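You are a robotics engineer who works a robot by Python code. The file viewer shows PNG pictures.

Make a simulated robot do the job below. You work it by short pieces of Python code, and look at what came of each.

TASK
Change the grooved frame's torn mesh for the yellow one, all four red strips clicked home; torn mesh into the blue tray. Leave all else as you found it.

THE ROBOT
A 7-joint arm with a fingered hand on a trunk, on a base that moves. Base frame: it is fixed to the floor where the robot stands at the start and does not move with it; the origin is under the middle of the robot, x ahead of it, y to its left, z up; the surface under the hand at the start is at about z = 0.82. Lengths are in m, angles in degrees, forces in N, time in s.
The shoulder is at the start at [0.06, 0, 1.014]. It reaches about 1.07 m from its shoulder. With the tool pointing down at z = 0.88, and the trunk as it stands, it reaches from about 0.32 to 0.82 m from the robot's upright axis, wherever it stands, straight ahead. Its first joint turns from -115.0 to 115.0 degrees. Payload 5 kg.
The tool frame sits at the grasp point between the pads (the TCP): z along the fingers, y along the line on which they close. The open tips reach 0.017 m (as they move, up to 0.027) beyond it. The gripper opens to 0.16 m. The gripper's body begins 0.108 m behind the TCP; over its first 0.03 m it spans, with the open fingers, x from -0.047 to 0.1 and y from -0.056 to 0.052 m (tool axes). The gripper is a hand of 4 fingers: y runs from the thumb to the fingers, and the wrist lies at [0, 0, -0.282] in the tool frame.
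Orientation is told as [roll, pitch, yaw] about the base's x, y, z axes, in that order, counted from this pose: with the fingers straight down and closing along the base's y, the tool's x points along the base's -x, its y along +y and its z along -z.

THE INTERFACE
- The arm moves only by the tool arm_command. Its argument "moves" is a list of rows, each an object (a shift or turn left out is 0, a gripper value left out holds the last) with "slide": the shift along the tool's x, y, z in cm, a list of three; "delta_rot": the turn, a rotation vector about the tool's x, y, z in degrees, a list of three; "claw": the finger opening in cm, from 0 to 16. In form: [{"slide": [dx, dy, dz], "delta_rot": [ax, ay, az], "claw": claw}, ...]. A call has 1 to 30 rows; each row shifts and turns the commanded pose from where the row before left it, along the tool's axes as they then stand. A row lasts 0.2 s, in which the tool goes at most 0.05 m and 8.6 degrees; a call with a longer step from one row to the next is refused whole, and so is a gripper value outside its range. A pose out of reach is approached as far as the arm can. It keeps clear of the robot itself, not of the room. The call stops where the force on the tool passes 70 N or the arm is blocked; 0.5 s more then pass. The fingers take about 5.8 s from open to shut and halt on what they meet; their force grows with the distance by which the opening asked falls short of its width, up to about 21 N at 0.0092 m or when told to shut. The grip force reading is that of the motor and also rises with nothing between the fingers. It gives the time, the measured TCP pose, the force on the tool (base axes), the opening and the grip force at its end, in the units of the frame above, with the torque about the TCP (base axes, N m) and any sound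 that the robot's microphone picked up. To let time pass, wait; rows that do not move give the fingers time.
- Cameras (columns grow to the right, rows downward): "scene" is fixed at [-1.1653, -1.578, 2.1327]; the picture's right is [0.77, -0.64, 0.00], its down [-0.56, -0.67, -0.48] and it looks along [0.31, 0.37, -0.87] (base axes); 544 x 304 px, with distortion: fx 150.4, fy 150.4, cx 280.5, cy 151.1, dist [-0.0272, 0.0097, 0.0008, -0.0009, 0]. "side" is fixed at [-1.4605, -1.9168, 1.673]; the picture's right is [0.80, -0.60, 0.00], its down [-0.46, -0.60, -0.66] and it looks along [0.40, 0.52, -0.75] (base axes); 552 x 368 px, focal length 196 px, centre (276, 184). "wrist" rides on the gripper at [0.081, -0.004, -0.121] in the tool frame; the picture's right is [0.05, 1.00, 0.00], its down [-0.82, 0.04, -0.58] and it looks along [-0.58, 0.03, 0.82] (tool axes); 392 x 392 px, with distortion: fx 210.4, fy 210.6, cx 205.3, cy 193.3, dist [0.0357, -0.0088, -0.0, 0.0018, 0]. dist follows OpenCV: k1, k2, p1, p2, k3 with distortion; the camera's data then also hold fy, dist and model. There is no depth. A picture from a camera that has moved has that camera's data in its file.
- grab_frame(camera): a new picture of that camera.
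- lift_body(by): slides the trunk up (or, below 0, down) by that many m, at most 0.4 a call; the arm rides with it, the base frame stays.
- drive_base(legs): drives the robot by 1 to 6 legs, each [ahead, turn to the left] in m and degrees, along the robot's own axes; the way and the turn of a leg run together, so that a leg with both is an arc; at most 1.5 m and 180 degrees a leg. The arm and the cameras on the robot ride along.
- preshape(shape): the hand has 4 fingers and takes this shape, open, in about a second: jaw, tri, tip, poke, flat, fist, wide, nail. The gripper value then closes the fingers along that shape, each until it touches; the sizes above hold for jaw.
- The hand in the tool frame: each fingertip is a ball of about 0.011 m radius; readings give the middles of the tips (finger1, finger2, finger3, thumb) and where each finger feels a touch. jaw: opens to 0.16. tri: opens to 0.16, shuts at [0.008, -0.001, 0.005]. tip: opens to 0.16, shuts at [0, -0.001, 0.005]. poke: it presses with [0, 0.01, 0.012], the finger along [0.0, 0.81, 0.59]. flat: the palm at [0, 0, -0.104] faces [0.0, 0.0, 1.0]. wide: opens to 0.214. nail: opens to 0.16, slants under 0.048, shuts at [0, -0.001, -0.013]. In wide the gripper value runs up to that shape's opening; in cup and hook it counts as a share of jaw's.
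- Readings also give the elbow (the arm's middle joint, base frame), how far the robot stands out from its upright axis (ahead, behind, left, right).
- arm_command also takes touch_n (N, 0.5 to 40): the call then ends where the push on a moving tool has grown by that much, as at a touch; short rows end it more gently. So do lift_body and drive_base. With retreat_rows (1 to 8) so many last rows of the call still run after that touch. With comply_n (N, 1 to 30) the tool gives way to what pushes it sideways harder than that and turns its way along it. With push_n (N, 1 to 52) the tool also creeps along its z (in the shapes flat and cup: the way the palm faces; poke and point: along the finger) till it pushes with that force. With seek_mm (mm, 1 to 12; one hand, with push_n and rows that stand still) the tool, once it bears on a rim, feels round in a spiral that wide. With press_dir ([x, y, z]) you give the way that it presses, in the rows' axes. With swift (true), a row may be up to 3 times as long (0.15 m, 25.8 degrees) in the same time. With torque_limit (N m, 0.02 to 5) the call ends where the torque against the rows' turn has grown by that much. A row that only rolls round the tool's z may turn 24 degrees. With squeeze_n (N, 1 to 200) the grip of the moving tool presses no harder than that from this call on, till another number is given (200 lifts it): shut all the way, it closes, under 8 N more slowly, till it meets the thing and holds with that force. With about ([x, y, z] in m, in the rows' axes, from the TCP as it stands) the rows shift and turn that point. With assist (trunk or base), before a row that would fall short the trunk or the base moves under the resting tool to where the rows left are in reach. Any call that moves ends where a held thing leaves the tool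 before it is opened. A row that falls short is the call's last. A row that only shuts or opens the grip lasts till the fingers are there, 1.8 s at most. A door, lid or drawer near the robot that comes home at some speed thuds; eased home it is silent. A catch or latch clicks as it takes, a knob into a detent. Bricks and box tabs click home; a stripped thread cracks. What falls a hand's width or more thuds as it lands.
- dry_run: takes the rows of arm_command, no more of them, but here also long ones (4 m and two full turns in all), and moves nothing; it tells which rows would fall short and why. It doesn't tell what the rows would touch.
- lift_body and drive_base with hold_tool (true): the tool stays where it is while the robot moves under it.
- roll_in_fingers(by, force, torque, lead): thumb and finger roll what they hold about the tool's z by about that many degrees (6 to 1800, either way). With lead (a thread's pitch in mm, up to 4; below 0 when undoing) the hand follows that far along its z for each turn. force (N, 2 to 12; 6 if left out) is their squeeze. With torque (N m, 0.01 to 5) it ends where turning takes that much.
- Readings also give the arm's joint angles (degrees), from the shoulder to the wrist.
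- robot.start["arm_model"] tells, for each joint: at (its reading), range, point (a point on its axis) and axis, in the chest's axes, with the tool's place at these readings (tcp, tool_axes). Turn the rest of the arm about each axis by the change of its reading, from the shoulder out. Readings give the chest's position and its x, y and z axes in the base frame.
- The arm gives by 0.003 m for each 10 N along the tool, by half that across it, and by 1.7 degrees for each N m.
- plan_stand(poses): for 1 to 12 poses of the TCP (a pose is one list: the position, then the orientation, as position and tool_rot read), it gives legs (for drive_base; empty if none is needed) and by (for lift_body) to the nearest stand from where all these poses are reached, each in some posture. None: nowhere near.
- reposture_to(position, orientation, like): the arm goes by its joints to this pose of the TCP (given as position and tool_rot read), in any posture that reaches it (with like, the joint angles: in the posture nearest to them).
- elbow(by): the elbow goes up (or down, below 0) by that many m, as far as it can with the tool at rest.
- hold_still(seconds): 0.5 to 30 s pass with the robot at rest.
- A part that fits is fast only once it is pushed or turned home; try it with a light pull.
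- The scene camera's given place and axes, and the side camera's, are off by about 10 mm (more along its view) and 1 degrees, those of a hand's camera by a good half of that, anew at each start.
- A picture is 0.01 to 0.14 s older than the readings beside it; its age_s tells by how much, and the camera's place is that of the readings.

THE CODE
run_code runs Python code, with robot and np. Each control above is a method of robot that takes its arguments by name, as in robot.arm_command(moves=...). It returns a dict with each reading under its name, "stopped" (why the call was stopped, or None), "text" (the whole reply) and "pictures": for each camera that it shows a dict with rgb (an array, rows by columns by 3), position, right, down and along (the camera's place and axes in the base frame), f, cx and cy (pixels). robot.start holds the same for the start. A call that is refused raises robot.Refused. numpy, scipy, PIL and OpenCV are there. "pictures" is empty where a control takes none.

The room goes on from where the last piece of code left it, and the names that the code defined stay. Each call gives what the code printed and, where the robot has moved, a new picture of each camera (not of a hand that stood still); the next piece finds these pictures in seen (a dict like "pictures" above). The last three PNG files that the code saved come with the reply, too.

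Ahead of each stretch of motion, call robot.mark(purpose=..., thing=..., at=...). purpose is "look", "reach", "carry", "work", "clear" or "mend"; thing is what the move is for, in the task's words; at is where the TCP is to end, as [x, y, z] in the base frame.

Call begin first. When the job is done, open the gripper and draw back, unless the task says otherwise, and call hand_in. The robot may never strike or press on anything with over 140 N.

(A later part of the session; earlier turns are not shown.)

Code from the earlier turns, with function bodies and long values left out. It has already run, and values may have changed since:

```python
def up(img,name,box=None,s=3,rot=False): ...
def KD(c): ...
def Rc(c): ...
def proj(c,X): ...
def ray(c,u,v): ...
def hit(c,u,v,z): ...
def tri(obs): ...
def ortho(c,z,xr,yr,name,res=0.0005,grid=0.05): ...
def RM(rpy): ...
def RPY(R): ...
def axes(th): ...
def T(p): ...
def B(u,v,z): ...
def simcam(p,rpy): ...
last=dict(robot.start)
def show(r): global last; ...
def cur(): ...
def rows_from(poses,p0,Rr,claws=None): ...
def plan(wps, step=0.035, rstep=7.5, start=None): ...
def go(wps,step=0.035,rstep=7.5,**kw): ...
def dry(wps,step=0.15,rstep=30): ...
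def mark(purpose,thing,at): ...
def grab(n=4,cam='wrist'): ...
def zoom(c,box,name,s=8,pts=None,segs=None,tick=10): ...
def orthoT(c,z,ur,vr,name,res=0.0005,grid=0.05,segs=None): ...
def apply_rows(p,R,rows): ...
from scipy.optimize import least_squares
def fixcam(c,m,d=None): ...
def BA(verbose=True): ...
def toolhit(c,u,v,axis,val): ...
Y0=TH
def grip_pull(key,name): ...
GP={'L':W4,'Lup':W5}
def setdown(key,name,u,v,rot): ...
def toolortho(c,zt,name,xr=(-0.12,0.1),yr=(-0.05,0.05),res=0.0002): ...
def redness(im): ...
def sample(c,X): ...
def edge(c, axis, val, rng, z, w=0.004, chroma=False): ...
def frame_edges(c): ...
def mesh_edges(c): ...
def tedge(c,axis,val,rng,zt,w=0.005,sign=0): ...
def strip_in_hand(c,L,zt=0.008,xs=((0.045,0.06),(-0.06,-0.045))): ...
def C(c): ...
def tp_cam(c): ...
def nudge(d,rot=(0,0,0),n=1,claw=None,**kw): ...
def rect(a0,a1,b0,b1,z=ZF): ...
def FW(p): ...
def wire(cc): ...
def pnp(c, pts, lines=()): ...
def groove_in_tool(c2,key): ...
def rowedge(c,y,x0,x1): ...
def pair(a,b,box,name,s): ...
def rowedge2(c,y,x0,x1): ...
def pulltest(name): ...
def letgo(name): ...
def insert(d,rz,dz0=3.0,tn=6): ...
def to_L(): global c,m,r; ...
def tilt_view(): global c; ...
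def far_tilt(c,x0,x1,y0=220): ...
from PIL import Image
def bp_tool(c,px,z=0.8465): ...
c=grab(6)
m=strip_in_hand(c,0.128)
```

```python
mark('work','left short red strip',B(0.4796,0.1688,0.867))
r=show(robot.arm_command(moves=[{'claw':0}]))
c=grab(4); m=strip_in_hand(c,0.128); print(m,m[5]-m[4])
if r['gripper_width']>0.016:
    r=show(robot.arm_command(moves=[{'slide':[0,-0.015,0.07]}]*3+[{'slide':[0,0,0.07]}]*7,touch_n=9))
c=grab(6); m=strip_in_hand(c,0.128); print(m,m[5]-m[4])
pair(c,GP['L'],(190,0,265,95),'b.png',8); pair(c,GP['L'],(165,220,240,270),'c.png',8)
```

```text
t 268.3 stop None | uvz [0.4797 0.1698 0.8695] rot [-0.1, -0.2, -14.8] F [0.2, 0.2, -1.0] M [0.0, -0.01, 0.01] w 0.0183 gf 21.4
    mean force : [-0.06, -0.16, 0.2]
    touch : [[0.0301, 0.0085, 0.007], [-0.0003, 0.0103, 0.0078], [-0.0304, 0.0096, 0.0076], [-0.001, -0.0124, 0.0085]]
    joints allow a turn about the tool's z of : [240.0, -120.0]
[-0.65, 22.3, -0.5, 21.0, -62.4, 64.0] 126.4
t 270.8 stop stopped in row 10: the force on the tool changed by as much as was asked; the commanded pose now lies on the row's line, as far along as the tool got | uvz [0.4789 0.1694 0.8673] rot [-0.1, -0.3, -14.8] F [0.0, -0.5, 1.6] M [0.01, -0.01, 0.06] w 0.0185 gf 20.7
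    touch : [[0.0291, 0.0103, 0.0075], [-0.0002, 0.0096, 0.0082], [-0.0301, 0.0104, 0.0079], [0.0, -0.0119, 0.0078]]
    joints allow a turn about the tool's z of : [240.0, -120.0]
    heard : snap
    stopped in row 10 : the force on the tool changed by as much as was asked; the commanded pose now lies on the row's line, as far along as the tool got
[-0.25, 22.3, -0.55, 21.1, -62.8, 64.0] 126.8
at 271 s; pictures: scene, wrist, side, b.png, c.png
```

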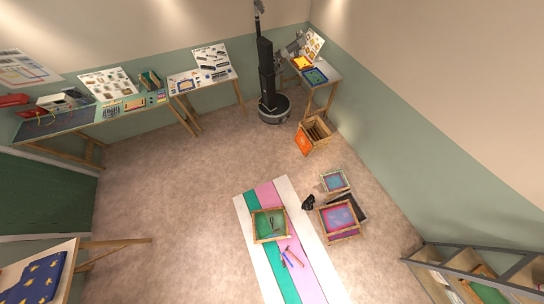

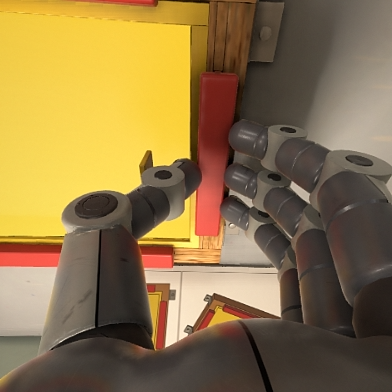

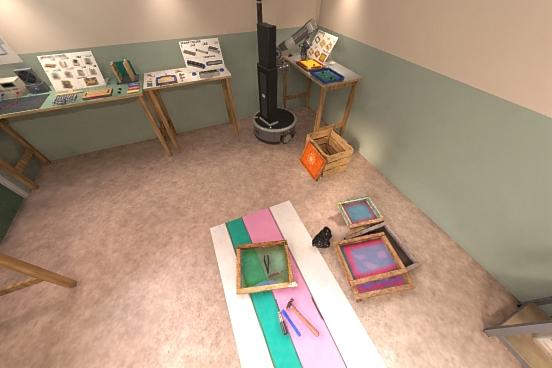

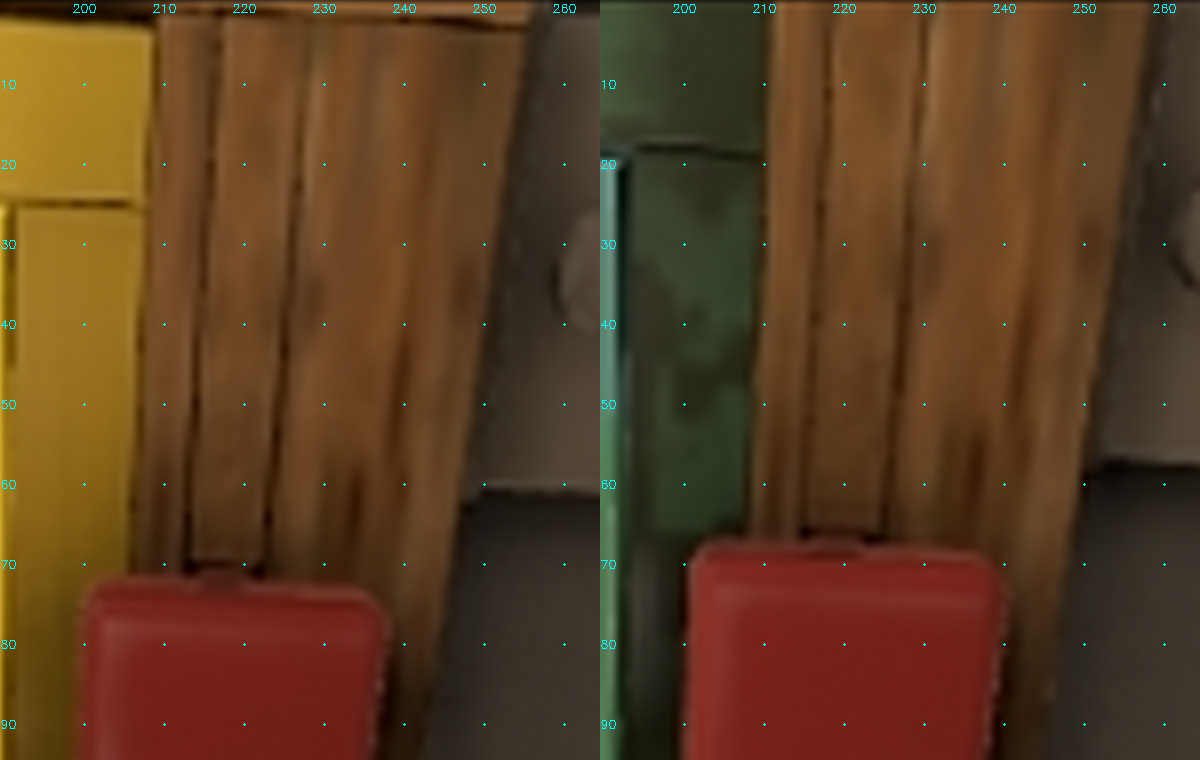

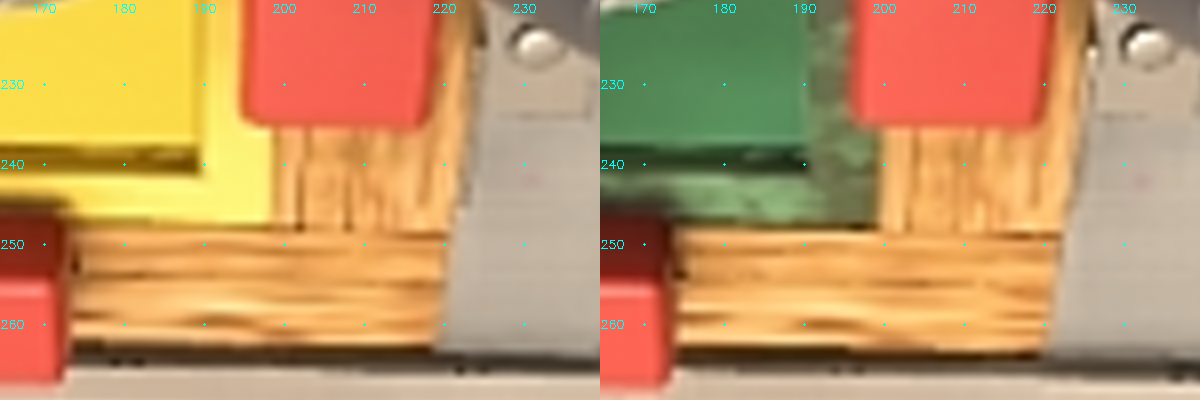

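```python
mark('work','left short red strip',last['position'])
r=show(robot.arm_command(moves=[{'slide':[0,0,-0.03]}]*12,touch_n=3.0))
c=grab(6); m=strip_in_hand(c,0.128); print(m,m[5]-m[4])
pair(c,GP['L'],(190,0,265,95),'b.png',8); pair(c,GP['L'],(165,220,240,270),'c.png',8)
```

```text
t 273.8 stop stopped in row 12: the force on the tool changed by as much as was asked; the commanded pose now lies on the row's line, as far along as the tool got | uvz [0.4795 0.1691 0.8678] rot [-0.2, -0.2, -14.8] F [-1.1, 0.2, 0.5] M [-0.04, 0.05, 0.02] w 0.0184 gf 21.3
    touch : [[0.0304, 0.0102, 0.0084], [0.0, 0.0103, 0.0086], [-0.0294, 0.01, 0.008], [-0.0001, -0.0122, 0.0081]]
    joints allow a turn about the tool's z of : [240.0, -120.0]
    stopped in row 12 : the force on the tool changed by as much as was asked; the commanded pose now lies on the row's line, as far along as the tool got
[-0.35, 22.1, -0.5, 21.0, -62.3, 64.2] 126.5
at 274 s; pictures: scene, wrist, side, b.png, c.png
```

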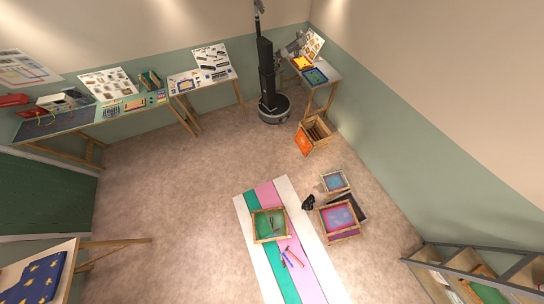

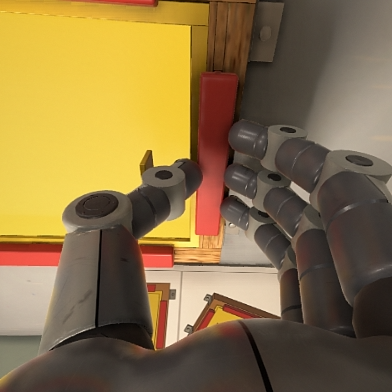

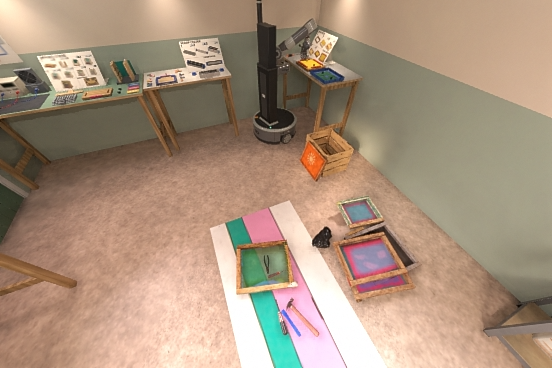

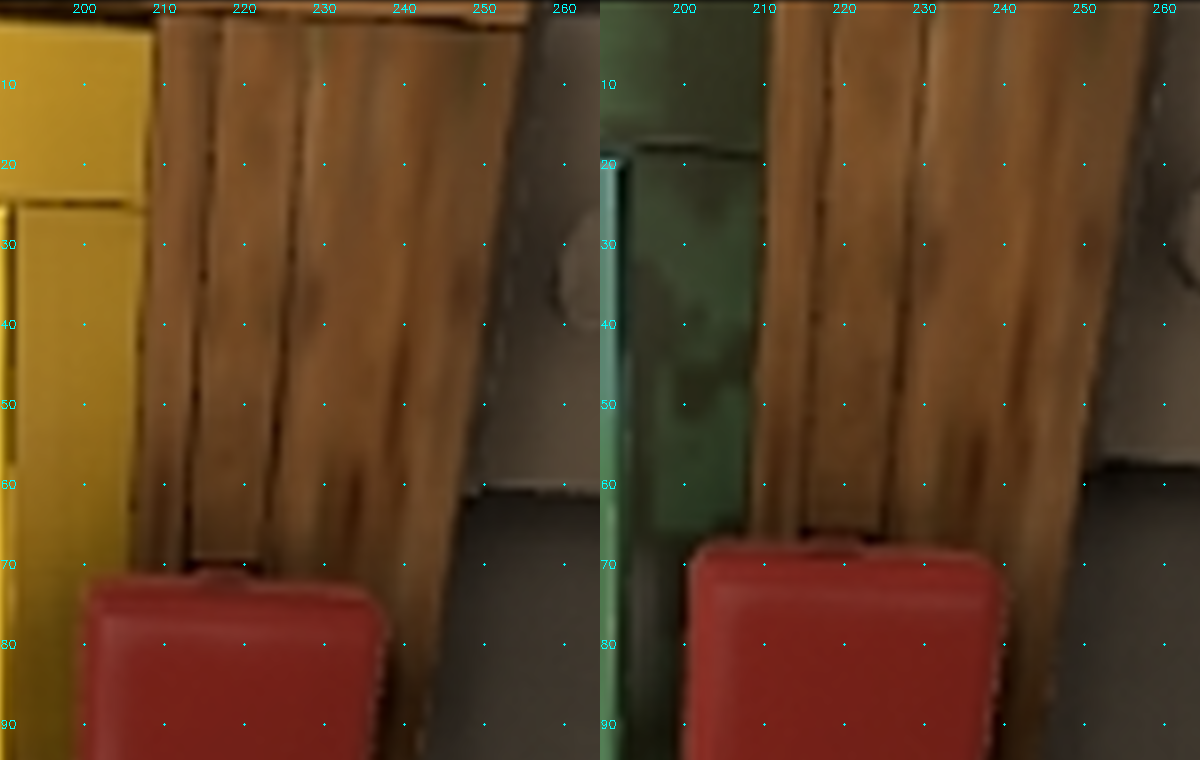

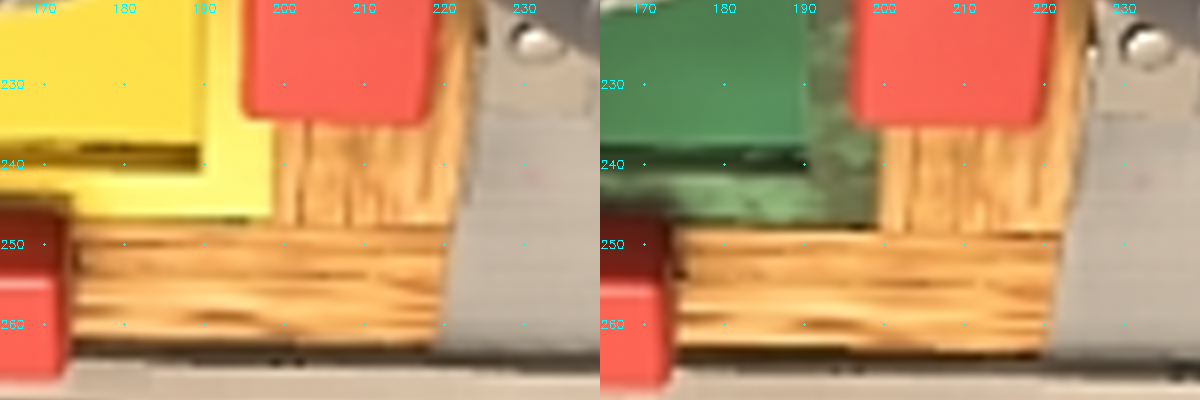

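```python
end=B(0.46,0.03,1.03)
mark('clear','left short red strip',end)
r=show(robot.arm_command(moves=[{'claw':2.8}]))
p=T(np.array(last['position']))
r=go([(B(p[0],p[1],0.90),None,None,0.012),(B(0.475,0.15,0.95),None,5,0.025),(end,[0,0,Y0],10,0.02)])
c=grab(8); GP['final']=c
Image.fromarray(np.clip(c['rgb'],0,255).astype(np.uint8)).resize((1176,1176),Image.LANCZOS).save('a.png')
```

```text
t 275.1 stop None | uvz [0.4796 0.169  0.8678] rot [-0.1, -0.2, -14.8] F [0.5, -0.1, 0.1] M [-0.02, 0.01, -0.03] w 0.0274 gf 0.0
    mean force : [-0.18, -0.04, 0.01]
    joints allow a turn about the tool's z of : [240.0, -120.0]
t 278.4 stop None | uvz [0.4607 0.0291 1.0319] rot [0.0, 0.3, -14.2] F [0.3, 0.1, 0.5] M [-0.02, 0.03, 0.03] w 0.098 gf 0.0
    joints allow a turn about the tool's z of : [270.0, -90.0]
at 278 s; pictures: scene, wrist, side, a.png
```

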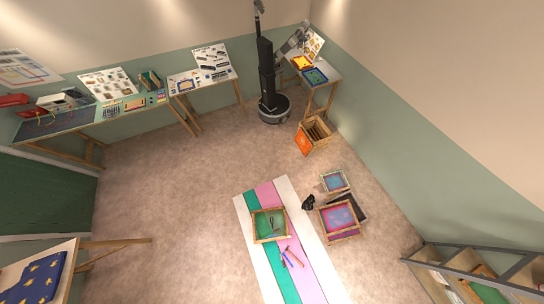

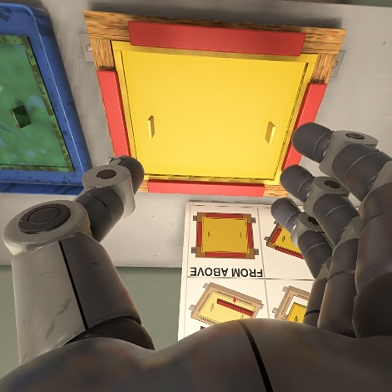

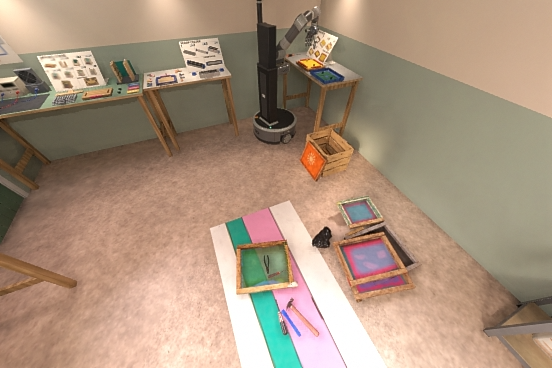

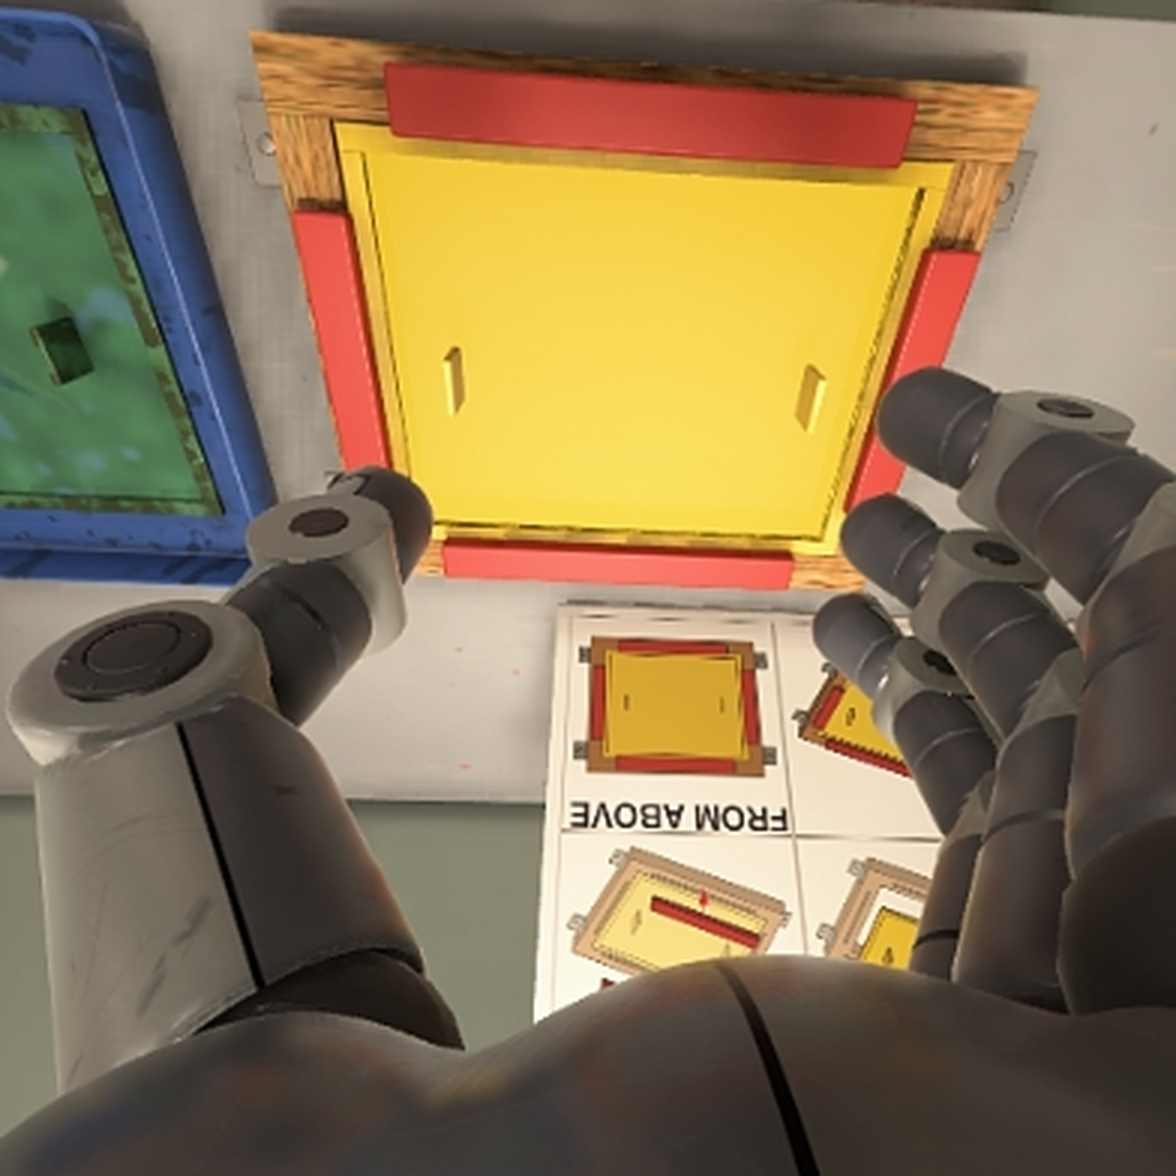

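```python
ims=[]
for cam,box in (('scene',(270,15,350,105)),('side',(285,10,365,100))):
    a=robot.start['pictures'][cam]['rgb']
    b=np.mean([robot.grab_frame(camera=cam)['pictures'][cam]['rgb'].astype(float) for _ in range(5)],0).astype(np.uint8)
    ims.append(np.hstack([np.array(Image.fromarray(np.asarray(x,dtype=np.uint8)).crop(box).resize((560,630),Image.LANCZOS)) for x in (a,b)]))
Image.fromarray(np.vstack(ims)).save('d.png')
```

```text
at 278 s; pictures: d.png
```

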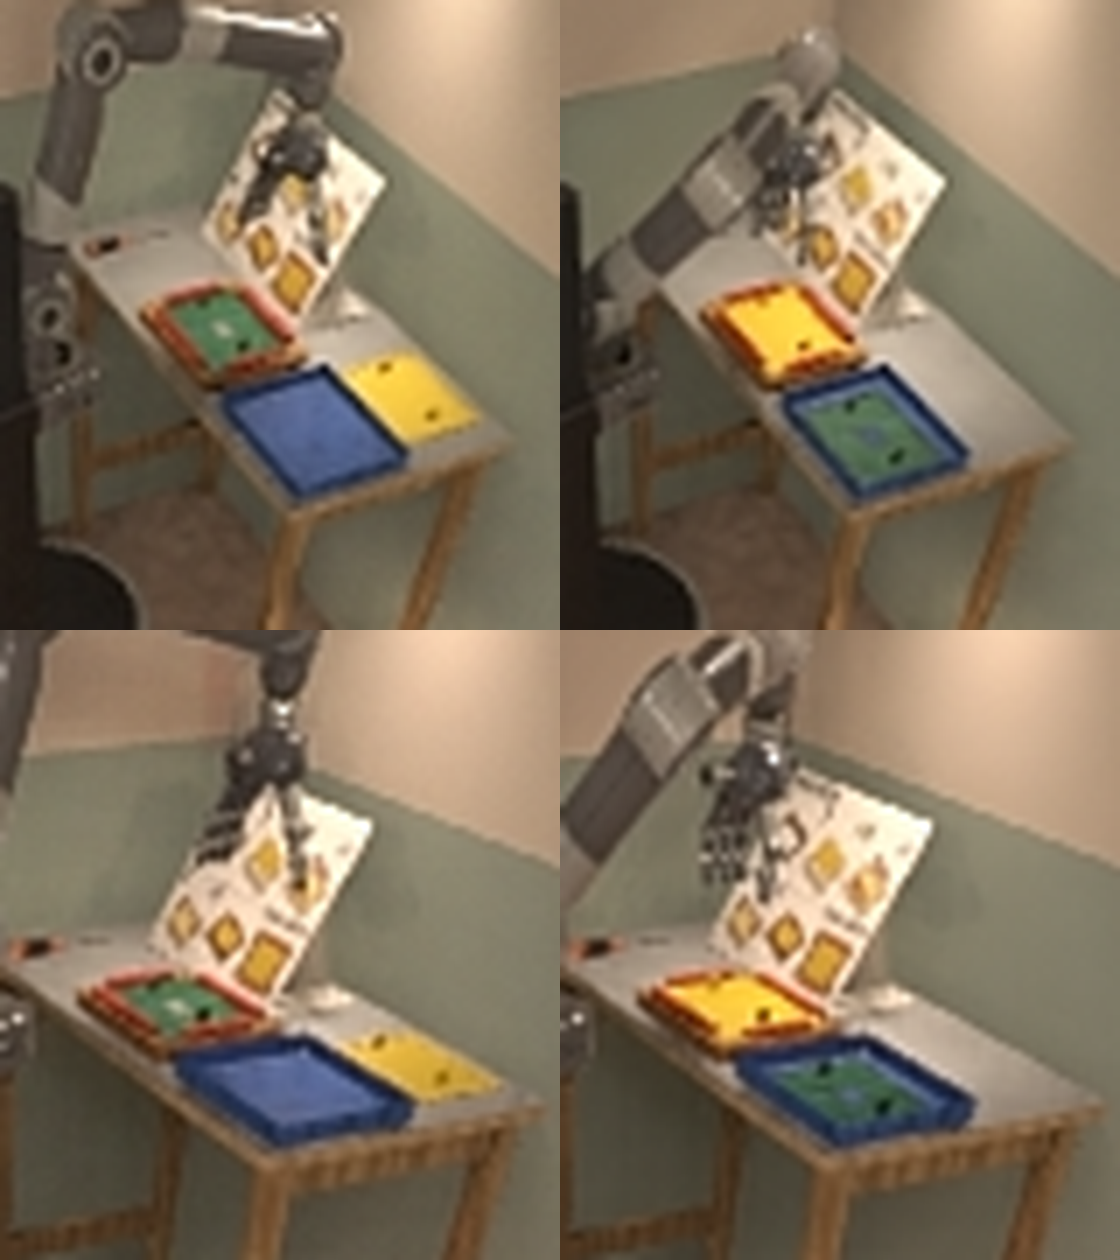

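Request:
hand_in()

```text
Handed in.
```

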